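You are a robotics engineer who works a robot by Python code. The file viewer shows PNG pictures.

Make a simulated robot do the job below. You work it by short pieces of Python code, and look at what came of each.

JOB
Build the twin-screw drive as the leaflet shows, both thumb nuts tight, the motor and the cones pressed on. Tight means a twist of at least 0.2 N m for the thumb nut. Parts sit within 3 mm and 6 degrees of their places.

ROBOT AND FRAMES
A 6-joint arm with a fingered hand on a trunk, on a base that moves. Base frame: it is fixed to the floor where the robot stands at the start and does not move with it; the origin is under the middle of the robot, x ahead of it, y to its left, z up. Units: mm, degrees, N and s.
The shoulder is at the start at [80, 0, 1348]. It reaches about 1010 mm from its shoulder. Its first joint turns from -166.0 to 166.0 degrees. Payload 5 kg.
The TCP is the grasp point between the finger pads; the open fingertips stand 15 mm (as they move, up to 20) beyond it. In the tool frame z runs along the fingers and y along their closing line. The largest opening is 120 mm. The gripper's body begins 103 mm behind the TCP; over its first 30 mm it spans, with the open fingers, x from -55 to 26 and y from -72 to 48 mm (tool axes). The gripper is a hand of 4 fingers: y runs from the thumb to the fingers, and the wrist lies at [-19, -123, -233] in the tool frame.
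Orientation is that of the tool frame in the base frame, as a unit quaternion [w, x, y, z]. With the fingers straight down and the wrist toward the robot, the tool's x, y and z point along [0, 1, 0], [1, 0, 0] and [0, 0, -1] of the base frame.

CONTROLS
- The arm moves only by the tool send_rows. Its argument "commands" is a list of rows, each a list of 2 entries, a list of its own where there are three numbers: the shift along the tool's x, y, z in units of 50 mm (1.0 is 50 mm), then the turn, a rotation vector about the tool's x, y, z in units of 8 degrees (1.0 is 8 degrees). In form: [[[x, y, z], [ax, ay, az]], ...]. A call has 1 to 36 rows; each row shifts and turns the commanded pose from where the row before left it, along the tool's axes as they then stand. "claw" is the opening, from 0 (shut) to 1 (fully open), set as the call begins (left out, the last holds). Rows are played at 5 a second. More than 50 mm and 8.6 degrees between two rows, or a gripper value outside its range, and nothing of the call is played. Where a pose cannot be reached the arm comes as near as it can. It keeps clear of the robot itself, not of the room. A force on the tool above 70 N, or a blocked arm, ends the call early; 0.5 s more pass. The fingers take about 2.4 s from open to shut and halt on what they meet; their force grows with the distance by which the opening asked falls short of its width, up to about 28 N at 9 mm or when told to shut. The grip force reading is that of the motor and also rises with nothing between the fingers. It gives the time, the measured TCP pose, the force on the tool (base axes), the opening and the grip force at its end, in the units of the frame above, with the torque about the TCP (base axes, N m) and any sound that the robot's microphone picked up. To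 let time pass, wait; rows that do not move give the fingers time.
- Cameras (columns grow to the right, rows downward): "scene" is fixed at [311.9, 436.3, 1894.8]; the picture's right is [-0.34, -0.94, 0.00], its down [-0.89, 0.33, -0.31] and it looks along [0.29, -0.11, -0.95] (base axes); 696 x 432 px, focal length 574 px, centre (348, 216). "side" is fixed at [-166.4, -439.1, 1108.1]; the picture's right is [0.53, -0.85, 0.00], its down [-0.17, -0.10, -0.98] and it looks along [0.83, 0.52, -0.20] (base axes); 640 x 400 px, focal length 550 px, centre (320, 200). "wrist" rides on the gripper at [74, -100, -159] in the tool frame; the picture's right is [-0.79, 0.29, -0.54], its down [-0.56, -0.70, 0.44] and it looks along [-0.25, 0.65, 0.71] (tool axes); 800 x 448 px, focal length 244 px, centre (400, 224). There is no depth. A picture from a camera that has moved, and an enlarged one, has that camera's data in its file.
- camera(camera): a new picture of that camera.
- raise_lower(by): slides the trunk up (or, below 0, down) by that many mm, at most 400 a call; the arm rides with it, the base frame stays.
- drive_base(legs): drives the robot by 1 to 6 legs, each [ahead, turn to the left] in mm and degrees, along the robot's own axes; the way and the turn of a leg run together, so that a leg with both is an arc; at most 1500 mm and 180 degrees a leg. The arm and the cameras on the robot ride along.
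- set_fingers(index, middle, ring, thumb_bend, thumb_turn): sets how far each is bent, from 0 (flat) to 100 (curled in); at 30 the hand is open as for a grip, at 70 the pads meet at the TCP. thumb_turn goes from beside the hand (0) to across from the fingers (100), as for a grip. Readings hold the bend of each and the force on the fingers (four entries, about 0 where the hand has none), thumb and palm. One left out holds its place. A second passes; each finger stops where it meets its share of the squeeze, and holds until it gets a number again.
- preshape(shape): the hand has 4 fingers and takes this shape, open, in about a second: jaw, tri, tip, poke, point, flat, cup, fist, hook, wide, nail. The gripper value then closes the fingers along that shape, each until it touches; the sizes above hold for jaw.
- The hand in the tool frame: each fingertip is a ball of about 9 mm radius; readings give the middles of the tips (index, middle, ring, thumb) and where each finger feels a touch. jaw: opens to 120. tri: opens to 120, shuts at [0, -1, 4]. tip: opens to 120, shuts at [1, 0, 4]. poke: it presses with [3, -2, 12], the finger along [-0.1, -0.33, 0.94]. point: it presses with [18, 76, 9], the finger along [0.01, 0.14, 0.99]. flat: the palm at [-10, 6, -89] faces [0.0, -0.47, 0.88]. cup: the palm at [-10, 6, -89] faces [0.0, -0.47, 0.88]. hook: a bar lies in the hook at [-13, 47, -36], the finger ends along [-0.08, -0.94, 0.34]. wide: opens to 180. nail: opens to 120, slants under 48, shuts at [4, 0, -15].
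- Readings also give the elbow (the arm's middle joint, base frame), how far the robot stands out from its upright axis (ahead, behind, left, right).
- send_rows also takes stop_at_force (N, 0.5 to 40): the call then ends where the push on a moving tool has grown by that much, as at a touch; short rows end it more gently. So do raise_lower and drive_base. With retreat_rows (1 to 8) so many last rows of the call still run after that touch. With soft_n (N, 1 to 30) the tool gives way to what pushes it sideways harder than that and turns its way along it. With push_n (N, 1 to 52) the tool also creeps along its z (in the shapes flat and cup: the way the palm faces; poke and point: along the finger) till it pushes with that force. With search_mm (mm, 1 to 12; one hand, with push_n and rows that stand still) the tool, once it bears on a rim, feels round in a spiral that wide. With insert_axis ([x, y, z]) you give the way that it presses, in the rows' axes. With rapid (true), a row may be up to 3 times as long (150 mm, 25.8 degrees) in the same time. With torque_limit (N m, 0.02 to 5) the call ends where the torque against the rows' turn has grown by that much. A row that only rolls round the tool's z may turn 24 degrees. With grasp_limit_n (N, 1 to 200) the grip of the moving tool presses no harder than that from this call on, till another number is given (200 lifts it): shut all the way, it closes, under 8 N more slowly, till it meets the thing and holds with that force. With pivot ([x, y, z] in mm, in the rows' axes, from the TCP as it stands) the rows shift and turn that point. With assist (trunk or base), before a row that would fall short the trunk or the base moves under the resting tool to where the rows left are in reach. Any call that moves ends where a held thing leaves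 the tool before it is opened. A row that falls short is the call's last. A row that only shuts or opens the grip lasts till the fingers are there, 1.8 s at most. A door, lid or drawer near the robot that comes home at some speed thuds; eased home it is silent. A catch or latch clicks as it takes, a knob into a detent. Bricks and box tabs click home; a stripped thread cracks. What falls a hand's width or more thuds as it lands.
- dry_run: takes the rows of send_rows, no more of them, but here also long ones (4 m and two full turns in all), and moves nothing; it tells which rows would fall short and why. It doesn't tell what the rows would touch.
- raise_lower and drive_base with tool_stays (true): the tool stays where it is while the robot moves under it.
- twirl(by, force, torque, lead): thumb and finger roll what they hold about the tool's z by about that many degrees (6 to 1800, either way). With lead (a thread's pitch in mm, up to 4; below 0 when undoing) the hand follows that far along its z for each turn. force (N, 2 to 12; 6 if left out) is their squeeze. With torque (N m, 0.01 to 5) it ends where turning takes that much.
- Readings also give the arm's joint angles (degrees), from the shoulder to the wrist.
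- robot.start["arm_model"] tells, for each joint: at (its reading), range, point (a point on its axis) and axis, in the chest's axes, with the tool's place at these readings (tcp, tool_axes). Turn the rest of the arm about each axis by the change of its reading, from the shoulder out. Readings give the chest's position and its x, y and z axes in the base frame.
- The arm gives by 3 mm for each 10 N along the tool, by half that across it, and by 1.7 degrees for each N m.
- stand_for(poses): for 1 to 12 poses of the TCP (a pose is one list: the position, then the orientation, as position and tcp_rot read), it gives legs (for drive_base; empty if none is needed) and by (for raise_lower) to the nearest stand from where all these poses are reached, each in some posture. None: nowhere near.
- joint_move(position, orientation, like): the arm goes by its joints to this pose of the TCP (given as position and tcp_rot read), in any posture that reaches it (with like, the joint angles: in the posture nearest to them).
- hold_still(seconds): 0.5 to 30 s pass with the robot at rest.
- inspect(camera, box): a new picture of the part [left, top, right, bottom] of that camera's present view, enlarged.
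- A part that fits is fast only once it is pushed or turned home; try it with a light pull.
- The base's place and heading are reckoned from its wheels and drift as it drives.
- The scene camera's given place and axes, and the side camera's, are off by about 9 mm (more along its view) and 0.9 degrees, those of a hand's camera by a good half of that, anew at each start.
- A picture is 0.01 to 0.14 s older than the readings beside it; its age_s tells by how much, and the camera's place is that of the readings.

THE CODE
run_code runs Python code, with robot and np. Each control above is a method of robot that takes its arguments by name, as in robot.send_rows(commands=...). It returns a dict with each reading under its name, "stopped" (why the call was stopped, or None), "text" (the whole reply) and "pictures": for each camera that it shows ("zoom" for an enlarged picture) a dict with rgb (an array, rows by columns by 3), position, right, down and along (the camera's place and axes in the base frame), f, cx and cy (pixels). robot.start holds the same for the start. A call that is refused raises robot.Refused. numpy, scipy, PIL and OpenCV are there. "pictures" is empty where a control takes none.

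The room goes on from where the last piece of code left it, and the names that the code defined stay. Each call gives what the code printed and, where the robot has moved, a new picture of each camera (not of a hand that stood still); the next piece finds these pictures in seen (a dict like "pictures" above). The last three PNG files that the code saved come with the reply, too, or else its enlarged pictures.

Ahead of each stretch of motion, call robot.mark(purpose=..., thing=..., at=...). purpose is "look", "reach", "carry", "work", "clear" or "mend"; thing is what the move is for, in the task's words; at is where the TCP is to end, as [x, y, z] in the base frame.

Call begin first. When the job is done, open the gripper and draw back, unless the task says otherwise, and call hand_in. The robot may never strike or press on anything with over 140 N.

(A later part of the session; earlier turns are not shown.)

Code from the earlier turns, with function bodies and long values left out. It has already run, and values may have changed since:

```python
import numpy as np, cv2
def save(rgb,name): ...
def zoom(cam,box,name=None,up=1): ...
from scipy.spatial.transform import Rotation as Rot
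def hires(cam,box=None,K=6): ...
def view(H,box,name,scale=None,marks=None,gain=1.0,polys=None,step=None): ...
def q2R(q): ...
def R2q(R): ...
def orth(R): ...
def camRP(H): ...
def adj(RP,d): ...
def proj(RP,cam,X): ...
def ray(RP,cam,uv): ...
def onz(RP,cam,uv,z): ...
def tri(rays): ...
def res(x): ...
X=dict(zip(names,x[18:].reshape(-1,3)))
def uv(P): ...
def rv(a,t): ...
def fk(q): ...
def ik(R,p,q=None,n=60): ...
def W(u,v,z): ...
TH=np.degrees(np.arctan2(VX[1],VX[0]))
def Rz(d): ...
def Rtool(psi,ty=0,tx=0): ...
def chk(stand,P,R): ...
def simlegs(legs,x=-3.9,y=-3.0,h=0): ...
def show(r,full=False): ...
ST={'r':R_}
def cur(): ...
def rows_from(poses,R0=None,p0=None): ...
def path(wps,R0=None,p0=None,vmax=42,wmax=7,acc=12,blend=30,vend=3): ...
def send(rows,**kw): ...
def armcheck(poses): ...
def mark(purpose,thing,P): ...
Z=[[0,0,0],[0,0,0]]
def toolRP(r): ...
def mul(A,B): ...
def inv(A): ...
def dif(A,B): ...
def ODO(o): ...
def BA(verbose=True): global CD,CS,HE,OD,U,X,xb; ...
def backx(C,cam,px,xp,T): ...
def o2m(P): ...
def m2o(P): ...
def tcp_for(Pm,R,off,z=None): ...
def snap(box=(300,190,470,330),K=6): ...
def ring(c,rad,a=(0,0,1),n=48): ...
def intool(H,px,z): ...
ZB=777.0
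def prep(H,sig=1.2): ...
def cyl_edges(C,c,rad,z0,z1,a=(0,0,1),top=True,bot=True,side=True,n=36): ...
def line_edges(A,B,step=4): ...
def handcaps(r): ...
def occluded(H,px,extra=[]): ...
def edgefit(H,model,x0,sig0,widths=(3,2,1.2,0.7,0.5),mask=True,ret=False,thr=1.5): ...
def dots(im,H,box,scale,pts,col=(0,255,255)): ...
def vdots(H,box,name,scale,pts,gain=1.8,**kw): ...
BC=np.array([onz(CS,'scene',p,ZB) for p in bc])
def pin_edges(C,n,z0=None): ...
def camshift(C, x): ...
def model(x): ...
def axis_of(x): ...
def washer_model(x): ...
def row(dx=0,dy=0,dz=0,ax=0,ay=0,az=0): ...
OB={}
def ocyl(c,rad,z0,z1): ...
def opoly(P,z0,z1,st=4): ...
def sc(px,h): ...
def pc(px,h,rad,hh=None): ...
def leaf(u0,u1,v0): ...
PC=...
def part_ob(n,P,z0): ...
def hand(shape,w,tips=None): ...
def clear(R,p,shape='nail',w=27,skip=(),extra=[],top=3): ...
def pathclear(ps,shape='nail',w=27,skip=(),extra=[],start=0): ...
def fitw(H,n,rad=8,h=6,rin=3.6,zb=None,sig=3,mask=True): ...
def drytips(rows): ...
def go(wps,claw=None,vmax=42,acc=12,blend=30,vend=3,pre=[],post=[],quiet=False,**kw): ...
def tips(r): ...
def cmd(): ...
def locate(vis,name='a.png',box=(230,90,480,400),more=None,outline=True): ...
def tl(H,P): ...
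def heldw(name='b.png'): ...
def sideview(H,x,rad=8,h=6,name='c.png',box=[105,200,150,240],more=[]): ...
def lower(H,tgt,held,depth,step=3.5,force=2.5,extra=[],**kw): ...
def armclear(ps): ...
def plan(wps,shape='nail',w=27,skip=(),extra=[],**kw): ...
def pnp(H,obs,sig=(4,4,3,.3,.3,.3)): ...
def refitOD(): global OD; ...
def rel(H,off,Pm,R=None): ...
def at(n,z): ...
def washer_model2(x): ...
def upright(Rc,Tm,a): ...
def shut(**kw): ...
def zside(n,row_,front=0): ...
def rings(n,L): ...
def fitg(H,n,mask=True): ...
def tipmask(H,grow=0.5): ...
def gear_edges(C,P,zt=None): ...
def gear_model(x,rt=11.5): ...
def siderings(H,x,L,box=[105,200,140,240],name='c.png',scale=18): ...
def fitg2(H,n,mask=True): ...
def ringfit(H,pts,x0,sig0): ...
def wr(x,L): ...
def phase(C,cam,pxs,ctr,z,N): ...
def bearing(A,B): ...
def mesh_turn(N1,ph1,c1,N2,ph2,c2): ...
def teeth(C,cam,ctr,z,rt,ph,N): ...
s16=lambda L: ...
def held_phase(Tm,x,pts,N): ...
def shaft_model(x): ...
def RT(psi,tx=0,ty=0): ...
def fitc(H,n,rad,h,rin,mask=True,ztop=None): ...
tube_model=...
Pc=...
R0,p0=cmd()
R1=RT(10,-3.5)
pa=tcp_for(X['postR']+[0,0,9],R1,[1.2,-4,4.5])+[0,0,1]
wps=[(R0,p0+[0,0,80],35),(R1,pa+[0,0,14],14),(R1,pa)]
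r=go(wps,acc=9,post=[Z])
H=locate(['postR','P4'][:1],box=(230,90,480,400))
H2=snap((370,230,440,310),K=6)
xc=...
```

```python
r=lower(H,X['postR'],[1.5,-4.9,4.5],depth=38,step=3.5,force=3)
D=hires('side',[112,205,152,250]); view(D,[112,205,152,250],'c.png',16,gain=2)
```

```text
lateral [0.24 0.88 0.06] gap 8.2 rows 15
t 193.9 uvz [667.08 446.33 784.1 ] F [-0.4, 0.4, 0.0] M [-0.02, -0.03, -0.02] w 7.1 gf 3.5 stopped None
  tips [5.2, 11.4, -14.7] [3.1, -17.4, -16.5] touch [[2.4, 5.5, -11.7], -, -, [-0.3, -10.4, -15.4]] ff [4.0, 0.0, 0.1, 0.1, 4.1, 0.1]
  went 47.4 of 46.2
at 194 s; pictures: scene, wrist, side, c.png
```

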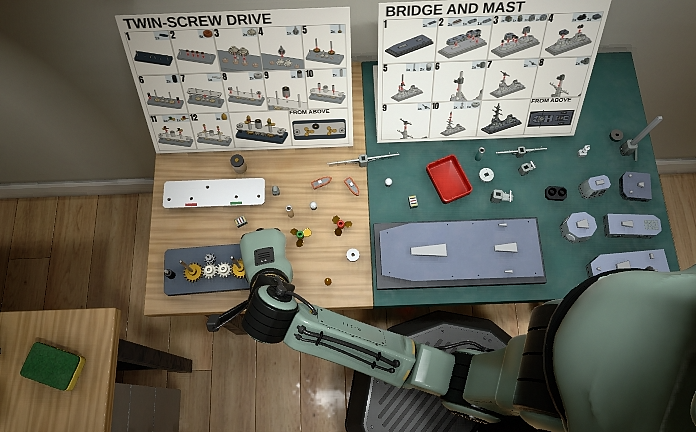

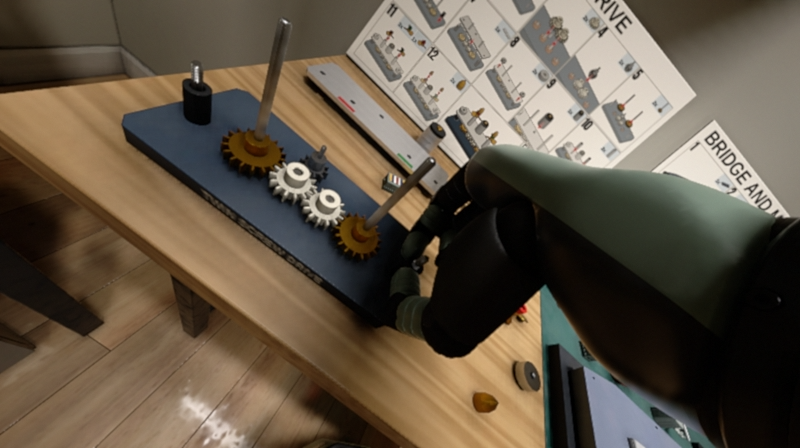

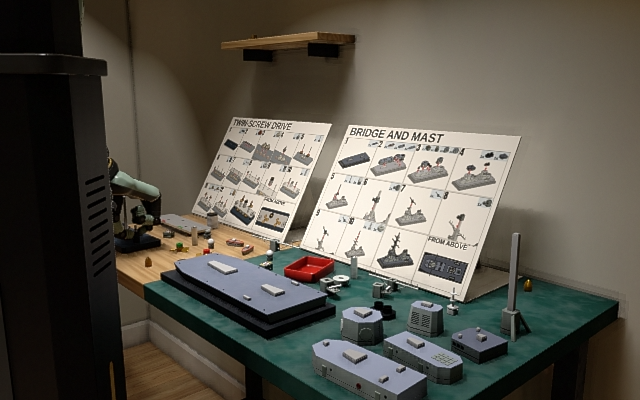

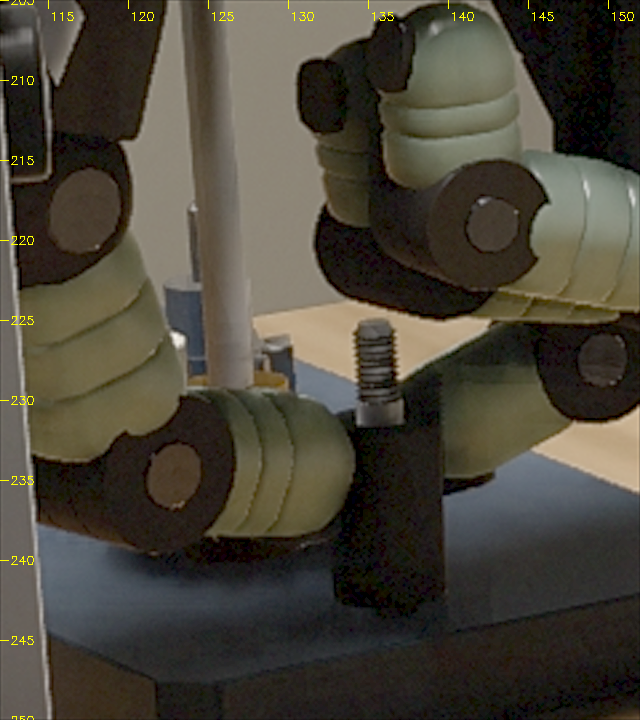

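```python
print(np.round([uv(p) for p in PC],1))
for n in ('flag1','flag2','radome1','radome2','light','motor'):
    q=np.array([uv(p) for p in OB[n]]); print(n,q.min(0),q.max(0))
d=X['postL']-X['postR']; e=X['H1']-X['H4']; print(np.degrees(np.arctan2(d[1],d[0])-np.arctan2(e[1],e[0])), np.degrees(np.arctan2(e[1],e[0]))-90-TH, np.linalg.norm(d),np.linalg.norm(e))
```

```text
[[877.  630.9 777.9]
 [679.2 631.5 777.9]
 [674.1 626.4 777.9]
 [673.9 578.7 777.9]
 [679.  573.3 777.9]
 [876.4 572.7 777.9]
 [881.9 577.9 777.9]
 [882.1 626.2 777.9]]
flag1 [361.3  558.66 760.3 ] [378.92 582.57 774.3 ]
flag2 [710.07 529.83 760.3 ] [735.53 552.18 774.3 ]
radome1 [410.65 605.03 760.3 ] [426.59 620.97 786.3 ]
radome2 [566.38 559.8  760.3 ] [582.31 575.74 786.3 ]
light [641.58 593.31 760.3 ] [661.58 613.31 785.3 ]
motor [714.34 649.27 760.3 ] [742.25 677.19 801.3 ]
2.531629234851762 0.17703665162268578 184.10651463969575 183.80329496827372
at 194 s; pictures: none, as the robot has not moved
```

```python
OB['spB']=part_ob('spB',X['postR'],ZB)
R0,p0=cmd(); R1=RT(0.2)
X['plate']=np.mean(PC,axis=0); print(uv(X['plate']))
pa=tcp_for(X['plate'],R1,[-1,0,0],z=838)
wps=[(R0,p0+[0,0,62],25),(RT(5,-1.5),m2o(W(690,540,868)),40),(R1,pa)]
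ps=plan(wps,'nail',24,skip=('spB','postR'))
print(clear(R1,pa,'tri',120,top=4))
```

```text
[777.95 602.2  777.9 ]
plan 11 {'margin': np.float64(19.8), 'elbow_z': 940, 'err': np.float64(0.0), 'q': array([-11.,  25.,  83., -31., -88.,  54.])} 
  [(22.0, 'base', 0, [667.0, 446.0, 795.0]), (22.4, 'shB', 3, [667.0, 446.0, 795.0]), (37.1, 'wA', 3, [667.0, 446.0, 795.0]), (38.2, 'P4', 3, [667.0, 446.0, 795.0])] 
  arm (113.5, 'shB', [775.0, 604.0, 838.0])
[(40.8, 'motor', 3), (55.0, 'leafL', 3), (59.1, 'plate', 0), (61.7, 'base', 0)]
at 194 s; pictures: scene, wrist, side
```

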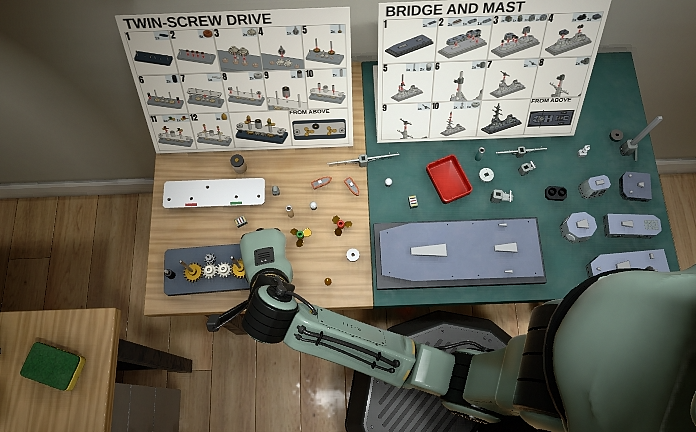

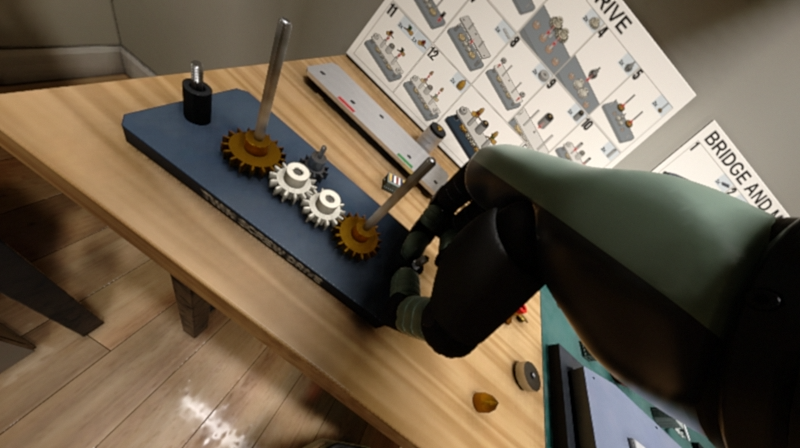

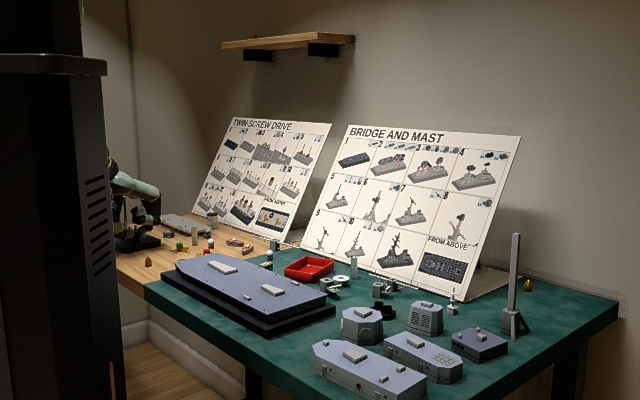

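```python
mark('clear','spacer',p0+[0,0,62])
r=send([Z],claw=24/120); show(r)
mark('reach','plate',pa-[0,0,58])
r=go(wps)
r=robot.preshape(shape='tri'); ST['r']=r; print(r['text'])
H=snap((200,120,520,420),K=4); view(H,[200,120,520,420],'a.png',3,gain=1.2)
```

```text
t 195.4 uvz [666.89 446.39 784.1 ] F [-0.1, 0.2, -0.8] M [0.01, -0.02, 0.0] w 25.9 gf 0.1 stopped None
t 198.1 uvz [775.12 602.58 838.3 ] F [-0.2, -0.1, 0.6] M [-0.02, 0.0, 0.0] w 25.4 gf 0.0 stopped None
  rows 11 err [-1.24  0.53  0.3 ] [-0.07  0.09  0.2 ] {'margin': np.float64(19.8), 'elbow_z': 940, 'err': np.float64(0.0), 'q': array([-11.,  25.,  83., -31., -88.,  54.])}
time: 199.0
position: [806.7, 559.6, 838.2]
tcp_rot: [0.0, 0.804, 0.595, 0.0]
ft_force: [0.1, -0.1, 0.2]
moment: [0.01, 0.01, -0.01]
grip_width: 111.2
finger_force: 0.0
shape: tri
bend: [32.0, 35.0, 95.0, 33.0, 98.0]
finger forces: [0.1, 0.1, 0.1, 0.0, 0.0, 0.1]
fingertips: [[10.7, 66.0, 5.2], [-12.7, 61.1, 6.5], [-32.3, -8.8, -66.1], [1.2, -67.6, 3.3]]
joint angles: [-11.3, 25.4, 0.0, 83.6, -30.8, -87.9, 53.5]
elbow: [432.0, 356.6, 995.8]
trunk travel left (down, up): [-628.0, 212.0]
robot x, y, heading: [201.9, 181.2, 30.1]
stands out: [777.0, 296.0, 338.0, 338.0]
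chest position: [207.4, 177.6, 1348.7]
chest axes: [[0.8659, 0.5002, -0.0001], [-0.5002, 0.8659, 0.0], [0.0001, 0.0001, 1.0]]
at 199 s; pictures: scene, wrist, side, a.png
```

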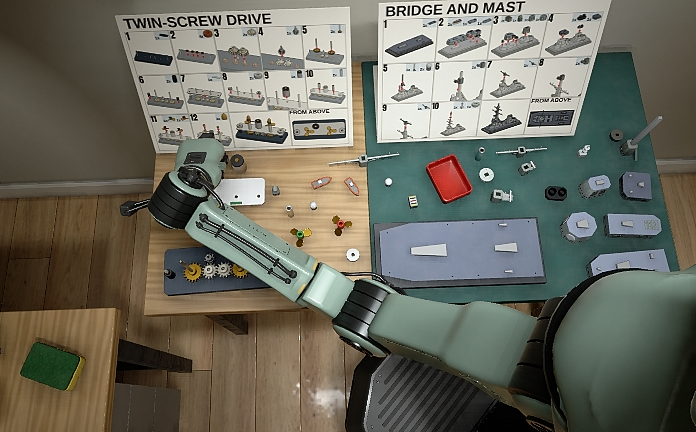

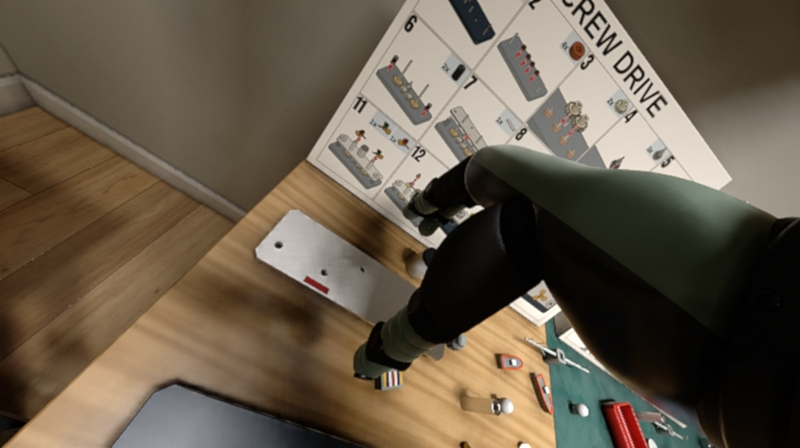

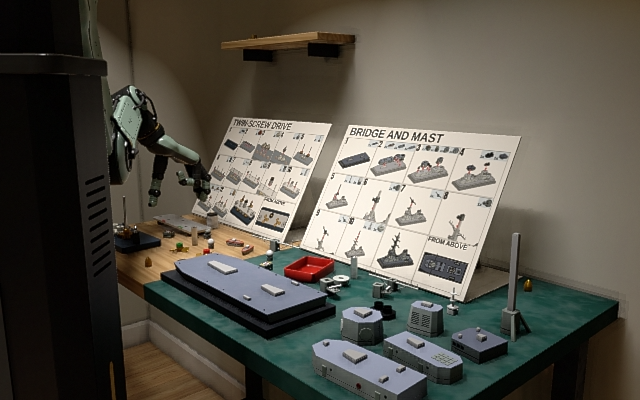

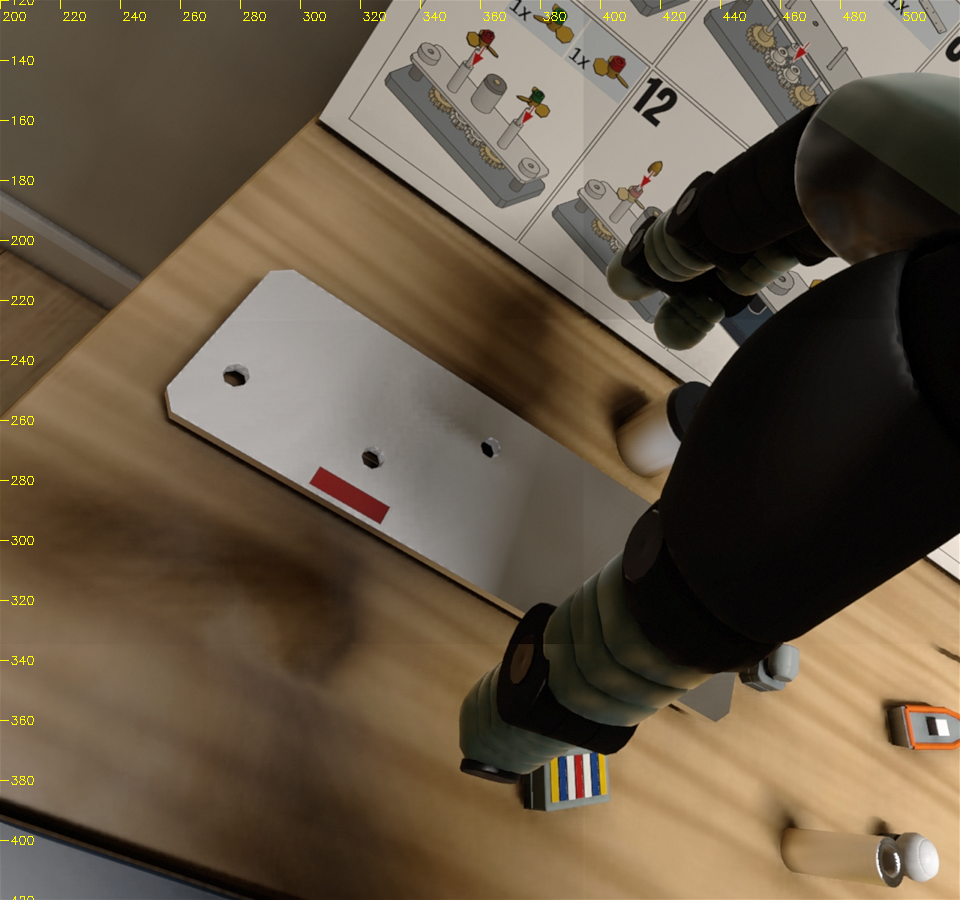

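```python
H=snap((245,200,455,370),K=6)
PC0=np.array(PC).copy(); Pc0=X['plate'].copy(); HN=['H1','H2','HM','H3','H4']; HP0={n:X[n].copy() for n in HN}
def pl_edges(T,rh=3.7,holes=('H1','H2','HM')):
    f=lambda P: T[1]+T[0]@(np.asarray(P)-Pc0)
    E=[]
    for i in range(8): E+=line_edges(f(PC0[i]),f(PC0[(i+1)%8]),3)
    for n in holes:
        for t in np.linspace(0,2*np.pi,17)[:-1]:
            E.append((f(HP0[n]+rh*np.array([np.cos(t),np.sin(t),0])),T[0]@np.array([-np.sin(t),np.cos(t),0])))
    return E
def plT(x): return Rot.from_rotvec(np.radians(x[3:6])).as_matrix(),Pc0+x[:3]
def thumbmask(H):
    poly=np.array([(345,390),(350,345),(372,318),(398,300),(412,285),(420,255),(445,220),(470,200),(800,200),(800,448),(345,448)],np.float32)
    return lambda u: np.array([cv2.pointPolygonTest(poly,(float(a),float(b)),True)<-2 for a,b in u])
x=edgefit(H,lambda x:(H['C'],pl_edges(plT(x),x[6])),np.array([0,0,0,0,0,0,3.7]),np.array([3,3,1,.2,.2,1,1]),mask=thumbmask(H),widths=(3,2,1.2,.7,.5))
view(H,[245,200,455,370],'a.png',5,marks=H['dots'][::2],gain=1.3)
view(H,[250,230,335,300],'b.png',12,gain=1.3)
view(H,[345,255,385,285],'c.png',20,gain=1.3)
T=mul(OD,H['T']); print('plate centre in tool',T[0].T@(plT(x)[1]-T[1]))
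```

```text
fit n=154/221 med 0.01 px x [ 0.36  0.92  0.11  0.21  0.31 -0.34  3.46] sd [0.1  0.04 0.22 0.14 0.13 0.07 0.03]
plate centre in tool [ 0.23  1.55 59.51]
at 199 s; pictures: a.png, b.png, c.png
```

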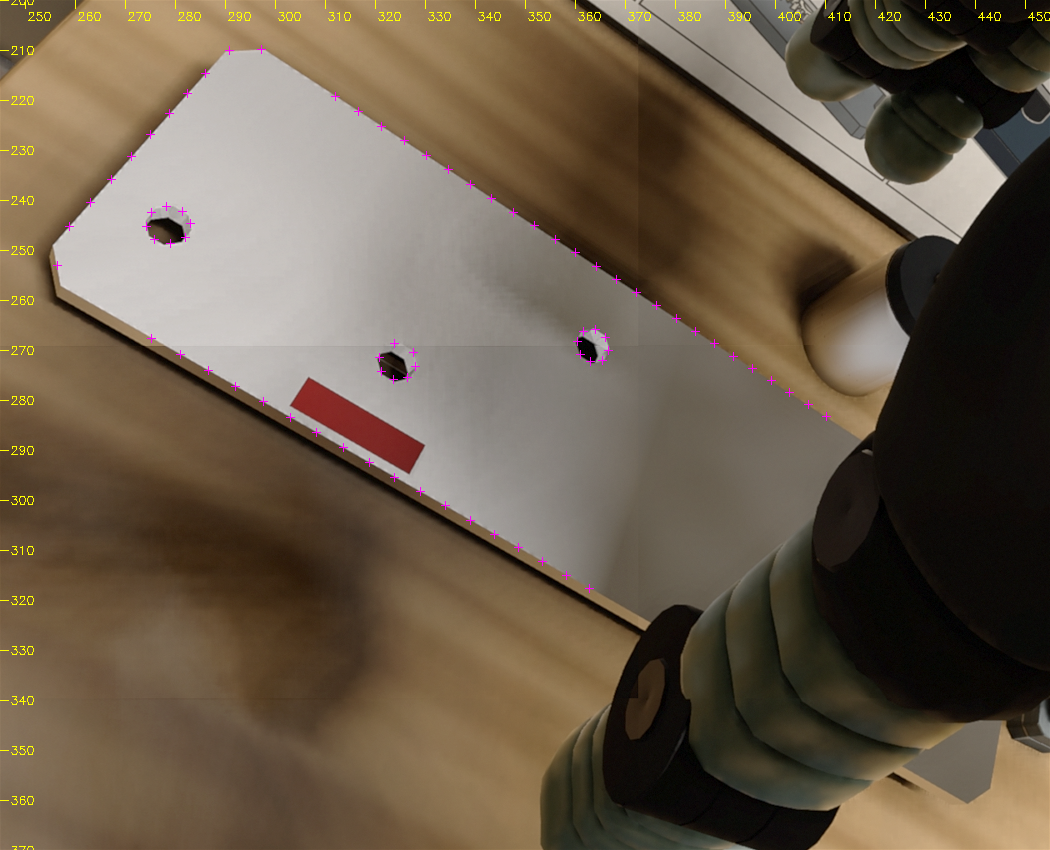

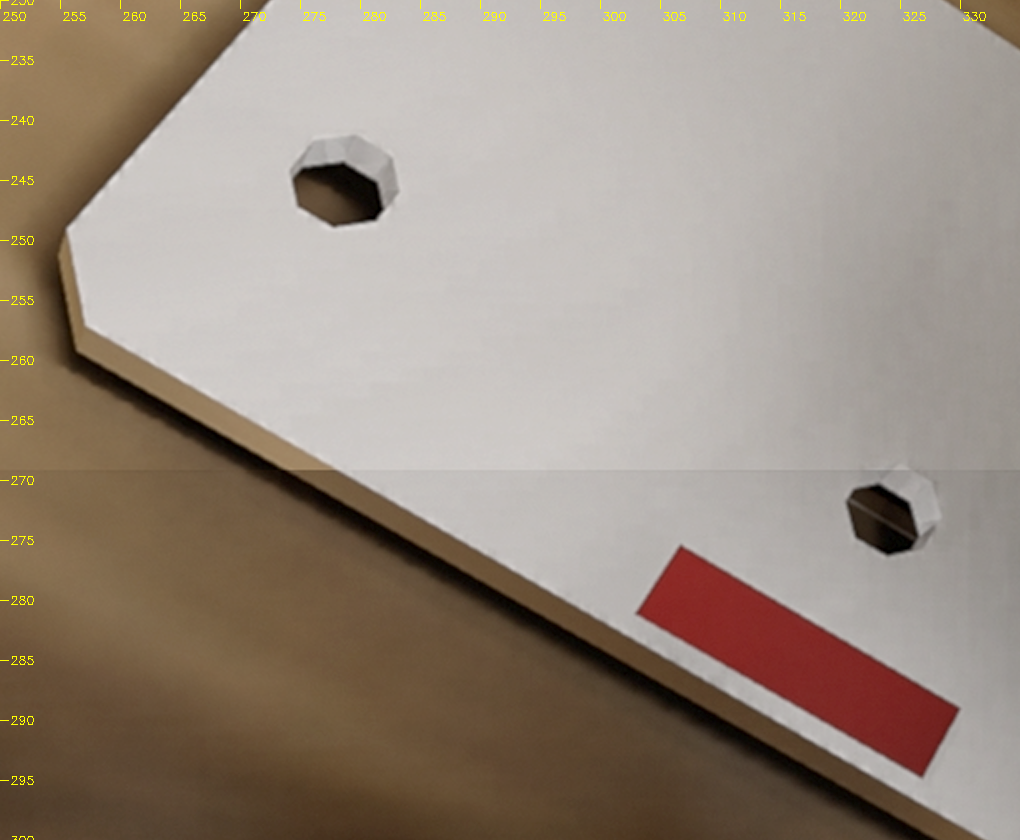

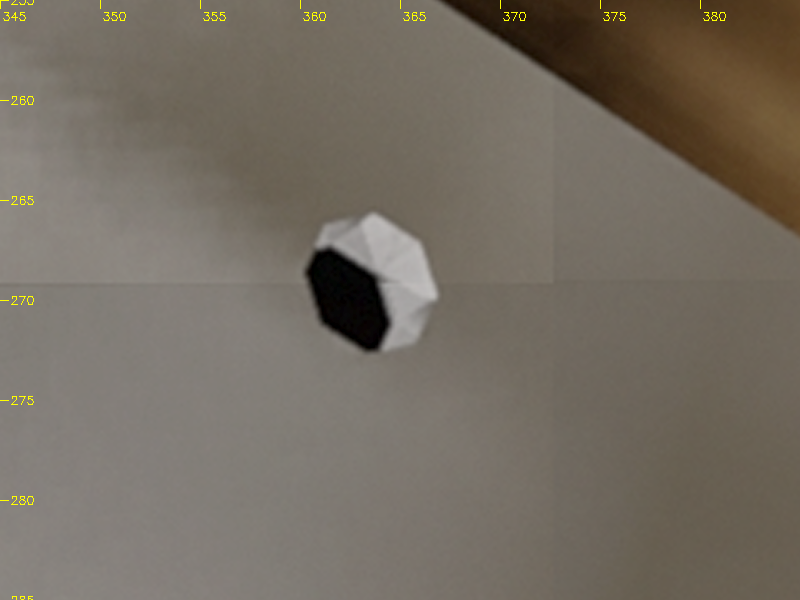

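```python
xp=x.copy()
for px in [(257.1,257.0)]:
    P=onz(H['C'],'wrist',px,778.0); 
    for th in (3,4,5): print(th,proj(H['C'],'wrist',P-[0,0,th]))
print(uv(plT(xp)[1]), cur()[1]-cmd()[1])
Pl=plT(xp)[1]
R1=RT(0.2-0.3)
pg=tcp_for(Pl,R1,[-7,-1,2])
r=go([(R1,pg+[0,0,22])],claw=72/120,acc=5,vend=3); print(r['fingertips'],r['bend'])
H=snap((200,170,455,370),K=5)
x=edgefit(H,lambda x:(H['C'],pl_edges(plT(x),x[6])),np.array([0,0,0,0,0,0,3.5]),np.array([3,3,1,.2,.2,1,.2]),mask=lambda u:u[:,0]<365,widths=(3,2,1.2,.7,.5))
T=mul(OD,H['T']); print('plate centre in tool',T[0].T@(plT(x)[1]-T[1]))
view(H,[200,170,455,370],'a.png',4,marks=H['dots'][::2],gain=1.3)
```

```text
3 [256.66 258.24]
4 [256.51 258.64]
5 [256.37 259.05]
[778.94 602.27 778.01] [-1.63  0.46 -0.02]
t 200.7 uvz [781.42 605.64 802.4 ] F [-0.4, 0.0, -0.1] M [-0.02, -0.02, -0.01] w 73.1 gf 0.0 stopped None
  rows 6 err [ 0.43 -0.72  0.39] [-0.14  0.18 -0.08] {'margin': np.float64(27.7), 'elbow_z': 998, 'err': np.float64(0.0), 'q': array([-12.,  26.,  77., -31., -83.,  58.])}
[[10.9, 45.2, 5.3], [-10.7, 44.6, 5.1], [-32.3, -8.8, -66.1], [-0.2, -45.7, 4.0]] [46.0, 46.0, 95.0, 46.0, 99.0]
  fit n=94/221 med 0.00 px x [-0.23  0.63  0.54 -0.04  0.33 -0.42  3.48] sd [0.14 0.04 0.28 0.14 0.13 0.07 0.03]
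plate centre in tool [-6.51 -0.46 23.33]
at 201 s; pictures: scene, wrist, side, a.png
```

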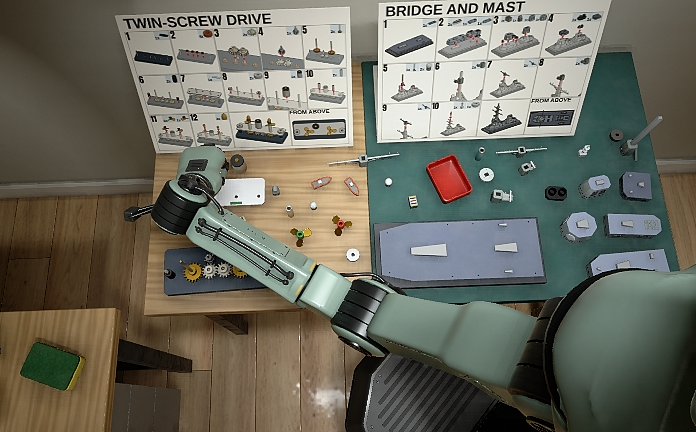

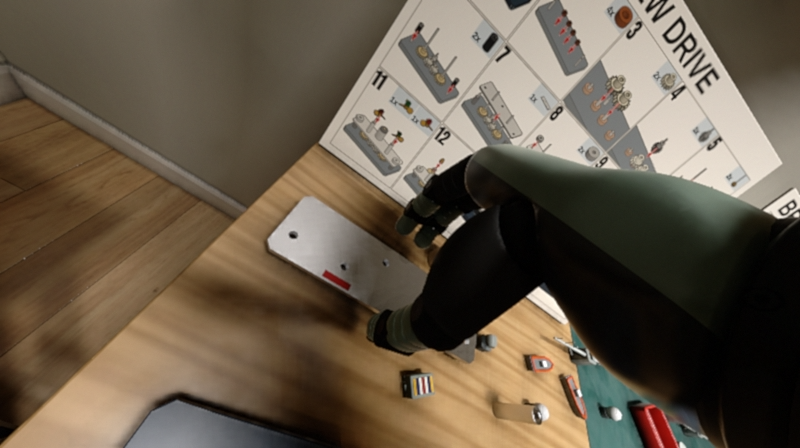

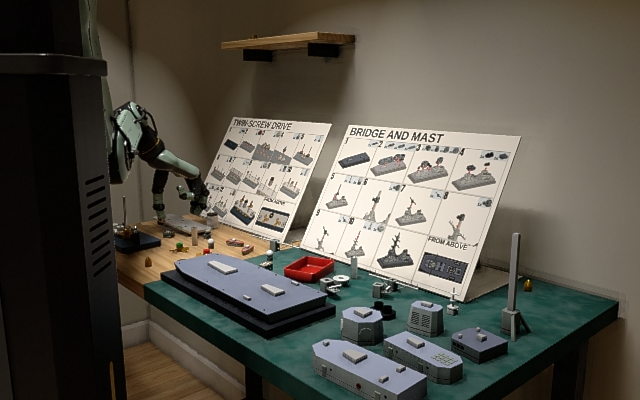

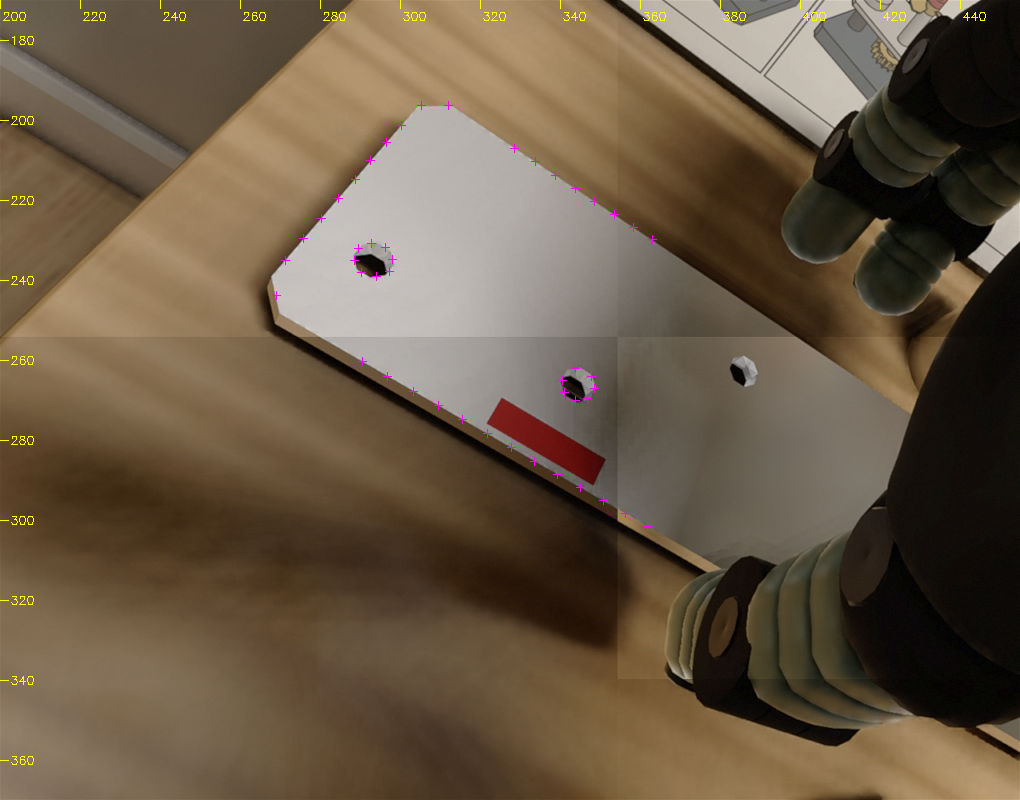

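```python
r=send([row(0.3,0,7),row(0,0,8),row(0,0,4.5),row(0,0,2.1)],stop_at_force=4); show(r)
if not r['stopped']:
    r=shut(grasp_limit_n=10); print(r['fingertips'])
H=snap((200,170,455,370),K=5)
x=edgefit(H,lambda x:(H['C'],pl_edges(plT(x),x[6])),np.array([0,0,0,0,0,0,3.5]),np.array([3,3,1,1,1,1,.2]),mask=lambda u:u[:,0]<375,widths=(3,2,1.2,.7,.5))
T=mul(OD,H['T']); print('plate centre in tool',T[0].T@(plT(x)[1]-T[1]))
view(H,[200,170,455,370],'a.png',4,marks=H['dots'][::2],gain=1.3)
```

```text
t 202.0 uvz [782.66 605.57 779.7 ] F [-0.2, -0.4, -0.4] M [-0.01, 0.03, 0.01] w 73.1 gf 0.0 stopped None
t 203.3 uvz [782.69 605.35 779.3 ] F [-0.3, 0.1, -0.7] M [-0.03, -0.03, 0.01] w 53.9 gf 9.9 stopped None
  tips [11.3, 35.2, 4.8] [-0.2, -38.3, 2.6] touch [[11.0, 28.0, 5.2], [-10.8, 28.7, 4.1], -, [0.7, -29.9, 3.2]] ff [3.1, 3.3, 0.0, 0.0, 6.7, 0.1]
[[11.3, 35.2, 4.8], [-10.8, 35.3, 4.0], [-32.6, -9.5, -68.6], [-0.2, -38.3, 2.6]]
  fit n=93/221 med 0.00 px x [-0.95  1.03 -0.14 -0.11  0.41 -0.23  3.49] sd [0.14 0.05 0.28 0.17 0.12 0.08 0.03]
plate centre in tool [-7.45 -2.33  1.27]
at 203 s; pictures: scene, wrist, side, a.png
```

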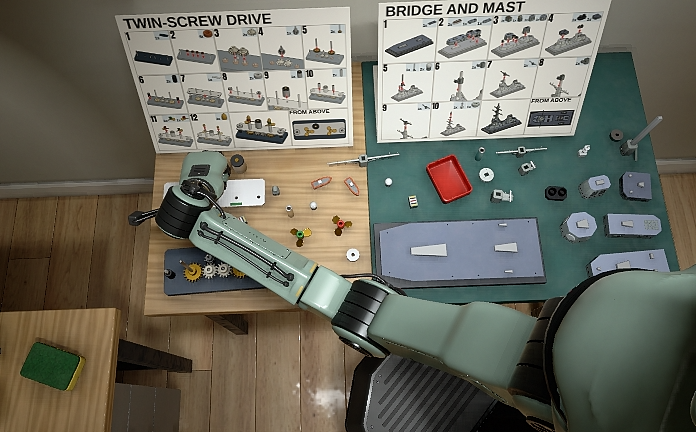

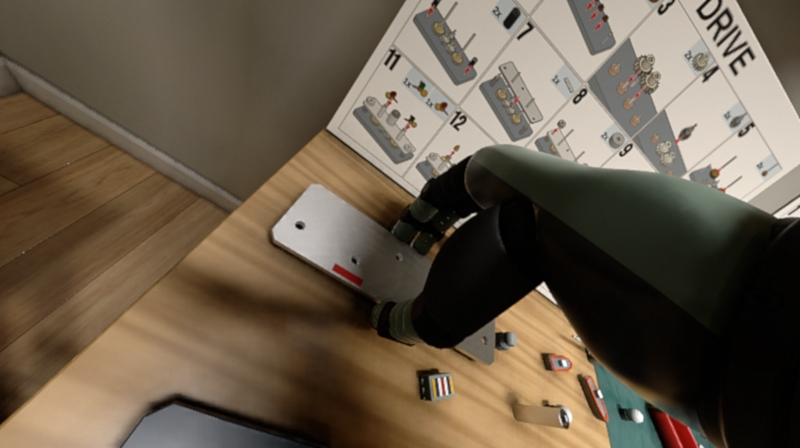

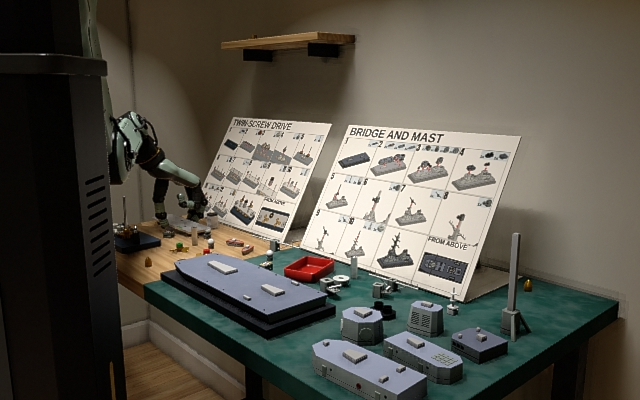

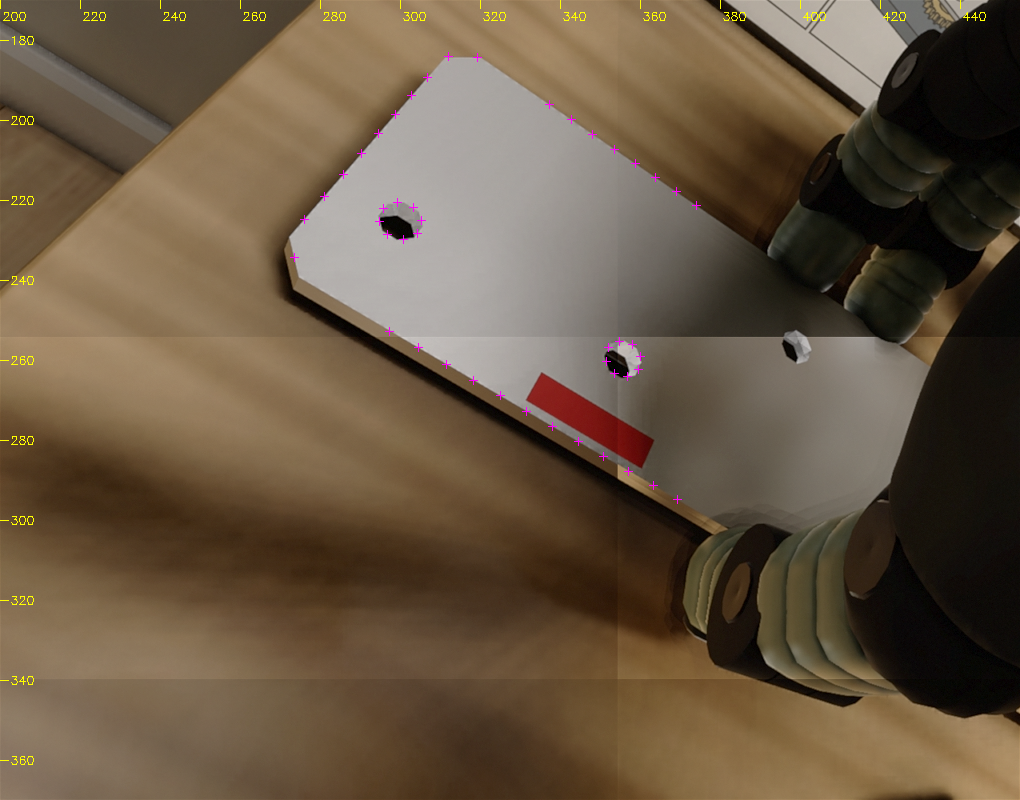

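```python
Tp=mul(inv(T),plT(x))   # plate in the tool frame
holet=lambda n,Tp: Tp[1]+Tp[0]@(HP0[n]-Pc0)
mid=(holet('H2',Tp)+holet('H3',Tp))/2; print(mid, holet('H1',Tp),holet('H4',Tp))
del OB['plate']
R0,p0=cmd(); R1=RT(-0.1+2.53+0.25-0.0)
ShM=(at('P1',875.4)+at('P4',875.4))/2
pa=tcp_for(ShM+[0,0,5+12],R1,mid)+[0,0,0.5]
wps=[(R0,p0+[0,0,125],50),(R1,pa+[0,0,10],10),(R1,pa)]
ex=[(holet('H1',Tp)+[0,dy,2.5],holet('H4',Tp)+[0,dy,2.5],3) for dy in (-15,0,20,37)]
ps=plan(wps,'tri',56,extra=ex,vmax=32,acc=7)
mark('carry','plate',pa-[0,0,86])
r=go(wps,vmax=32,acc=7,post=[Z]); tips(r)
H=snap((200,150,520,400),K=5); view(H,[200,150,520,400],'a.png',3.5,gain=1.3)
D=hires('side',[105,170,175,255]); view(D,[105,170,175,255],'c.png',11,gain=1.8)
```

```text
[ -7.43 -13.32   1.29] [ 84.52 -13.62   1.35] [-99.28 -13.05   1.17]
plan 14 {'margin': np.float64(8.2), 'elbow_z': 974, 'err': np.float64(0.0), 'q': array([ -27.,   18.,  105.,  -36., -106.,   56.])} 
  [(11.4, 'shA', 20, [767.0, 451.0, 894.0]), (11.5, 'shB', 20, [767.0, 451.0, 894.0]), (19.1, 'motor', 22, [783.0, 605.0, 786.0]), (21.4, 'flag2', 19, [783.0, 605.0, 786.0])] 
  arm (77.4, 'shB', [783.0, 605.0, 786.0])
t 206.6 uvz [765.03 450.24 893.  ] F [0.0, 0.4, -1.0] M [0.01, -0.01, -0.02] w 51.6 gf 10.3 stopped None
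  rows 15 err [-1.25 -1.58 -1.19] [-0.25 -0.05 -0.4 ] {'margin': np.float64(8.2), 'elbow_z': 974, 'err': np.float64(0.0), 'q': array([ -27.,   18.,  105.,  -36., -106.,   56.])}
  tips [11.5, 33.8, 5.0] [-0.5, -37.9, 4.1] touch [[10.9, 26.9, 4.7], [-11.0, 27.2, 4.9], -, [0.4, -31.5, 4.4]] ff [4.8, 4.3, 0.0, 0.0, 8.8, 0.1]
at 207 s; pictures: scene, wrist, side, a.png, c.png
```

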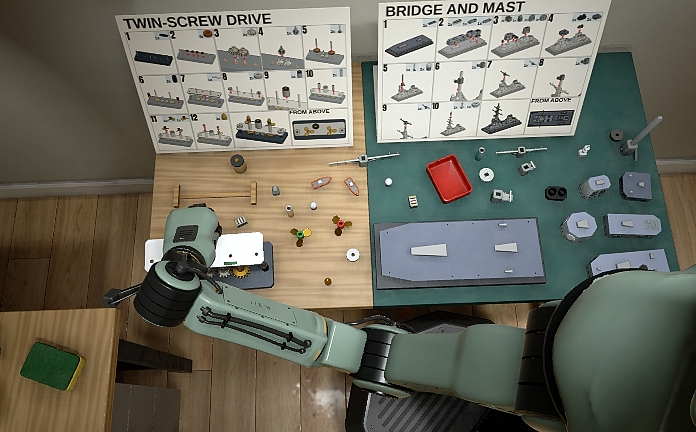

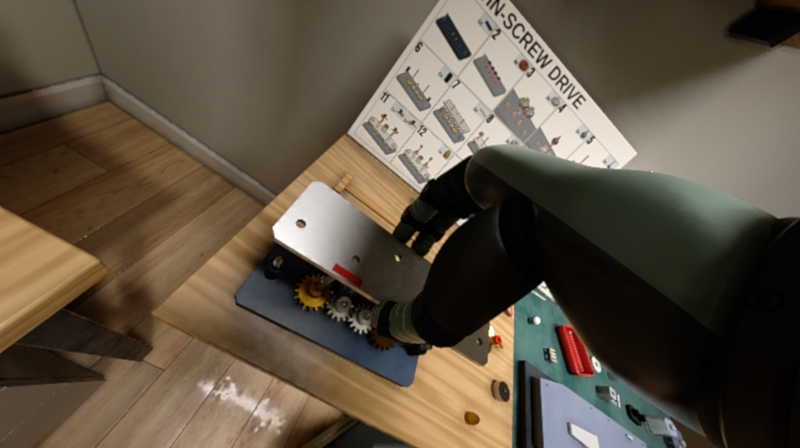

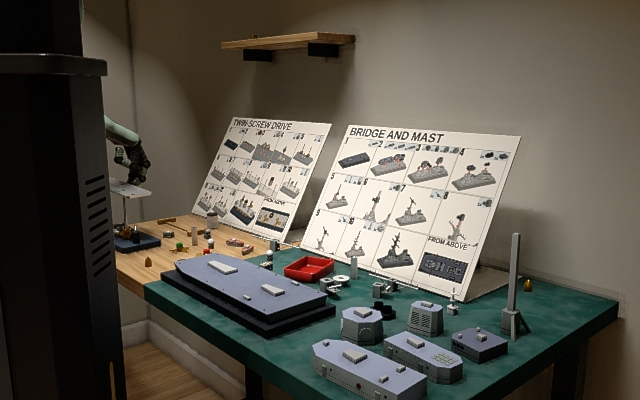

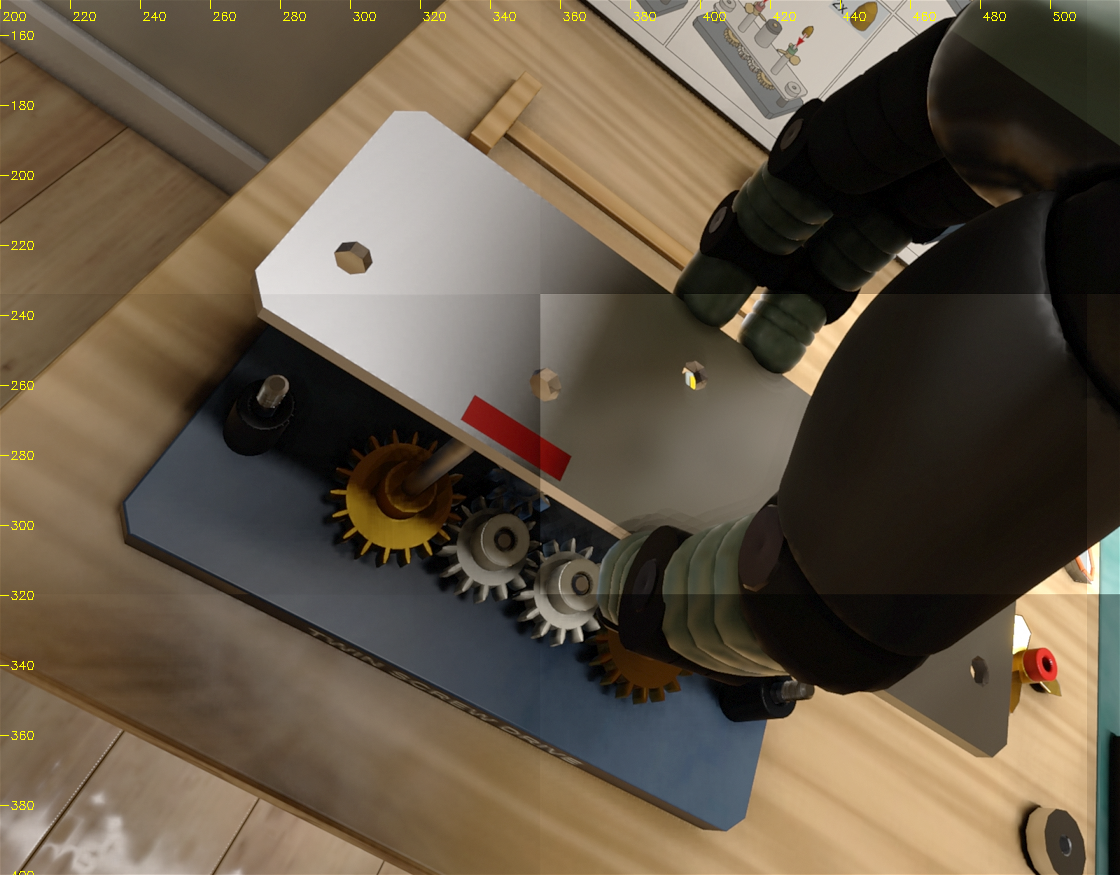

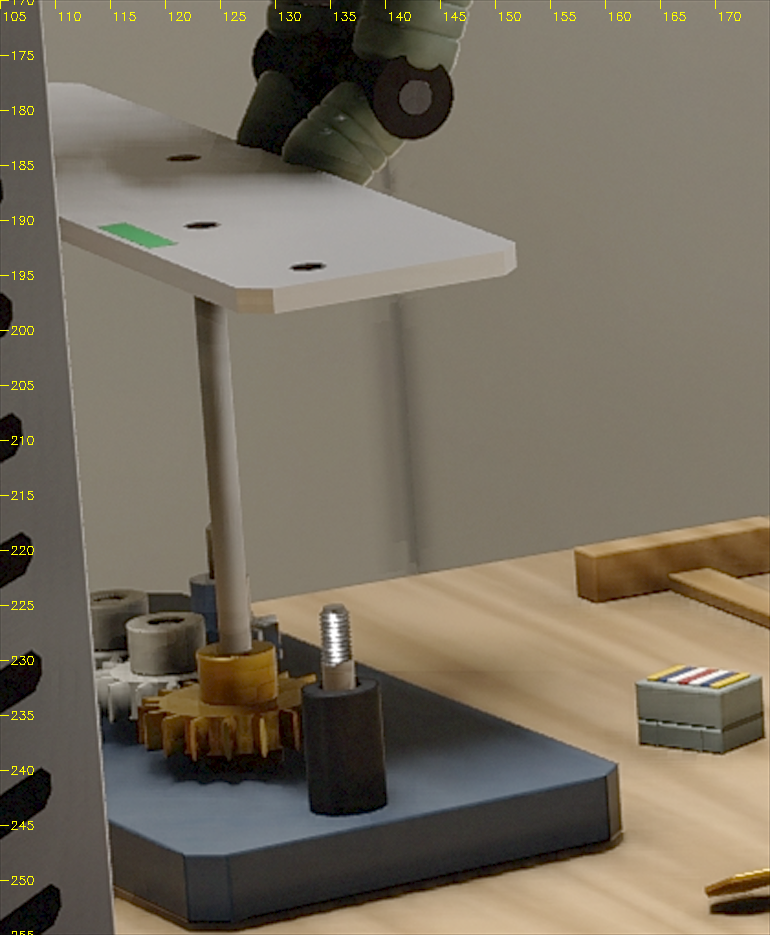

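```python
H=snap((220,170,500,400),K=6)
def polymask(poly,inside=False,m=2):
    poly=np.array(poly,np.float32)
    return lambda u: np.array([(cv2.pointPolygonTest(poly,(float(a),float(b)),True)>m) if inside else (cv2.pointPolygonTest(poly,(float(a),float(b)),True)<-m) for a,b in u])
thumbP=[(370,325),(372,305),(385,298),(412,298),(422,290),(430,260),(450,225),(470,205),(500,205),(500,315),(470,338),(440,350),(425,345),(400,343),(380,335)]
plateP=[(272,227),(312,181),(322,181),(500,300),(488,368),(482,368),(273,243)]
fingP=[(391,235),(400,205),(420,178),(470,150),(480,220),(440,262),(412,258)]
m1=polymask(thumbP); m2=polymask(plateP); m3=polymask(fingP)
def basemodel(x):
    C=camshift(H['C'],x); E=[]
    for i in range(8): E+=line_edges(BC[i],BC[(i+1)%8],4)
    E+=cyl_edges(C,at('postL',0),3,803,815.5,top=False,bot=False)+cyl_edges(C,at('postR',0),3,803,815.5,top=False,bot=False)
    E+=cyl_edges(C,at('P1',0),3,803,870,top=False,bot=False)
    for n in ('P2','P3'): E+=cyl_edges(C,at(n,0),2.6,X[n][2],X[n][2],top=True,bot=False,side=False,n=16)
    return C,E
xb=edgefit(H,basemodel,np.zeros(6),np.array([2,2,2,.3,.3,.3]),widths=(4,3,2,1.2,.7,.5),mask=lambda u:m1(u)&m2(u)); H['C2']=camshift(H['C'],xb); H['Tm']=mul(H['C2'],inv(HE)); H['cmd']=cmd()
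print('true-cmd',dif(mul(OD,H['cmd']),H['Tm']))
d1=H['dots'].copy()
def platefit(H,Tp0,masks):
    def f(x): return mul(Tp0,(Rot.from_rotvec(np.radians(x[3:6])).as_matrix(),x[:3]))
    def model(x):
        T=f(x); E=pl_edges(T,3.55,('H1','H2','H4'))
        g=lambda P: T[1]+T[0]@(np.asarray(P)-Pc0-[0,0,5.0+x[6]])
        E+=line_edges(g(PC0[4]),g(PC0[5]),4)
        return HE,E
    x=edgefit(H,model,np.zeros(7),np.array([2,2,2,2,2,2,.5]),widths=(4,3,2,1.2,.7,.5),mask=masks); return f(x)
Tp2=platefit(H,Tp,lambda u:m1(u)&m3(u))
view(H,[220,170,500,400],'a.png',4.2,marks=np.vstack([d1[::2],H['dots'][::2]]),gain=1.3)
def report(H,Tp2):
    T=mul(H['Tm'],Tp2)
    for h,p in (('H1','postL'),('H2','P1'),('HM','PM'),('H3','P4'),('H4','postR')):
        q=holet(h,T); print(h,'hole - pin (u,v)',(uv(q)-uv(X[p]))[:2],'z',q[2].round(1))
    print('normal',T[0][:,2]); return T
report(H,Tp2)
```

```text
fit n=170/302 med 0.10 px x [-1.24  1.65  0.48 -0.51 -1.31  1.59] sd [0.35 0.17 0.16 0.1  0.2  0.05]
true-cmd [-0.61 -1.81  1.27 -1.62 -0.29 -1.22]
  fit n=148/270 med 0.08 px x [-1.14  0.36  0.24  1.49 -0.95 -0.59 -0.07] sd [0.08 0.03 0.13 0.12 0.13 0.05 0.08]
H1 hole - pin (u,v) [-0.73 -3.88] z 894.3
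H2 hole - pin (u,v) [-0.63 -3.39] z 893.2
HM hole - pin (u,v) [-0.31 -2.91] z 893.3
H3 hole - pin (u,v) [-0.51 -2.16] z 891.1
H4 hole - pin (u,v) [-0.25 -1.5 ] z 890.0
normal [-0.04 -0.02  1.  ]
at 207 s; pictures: scene, wrist, side, a.png
```

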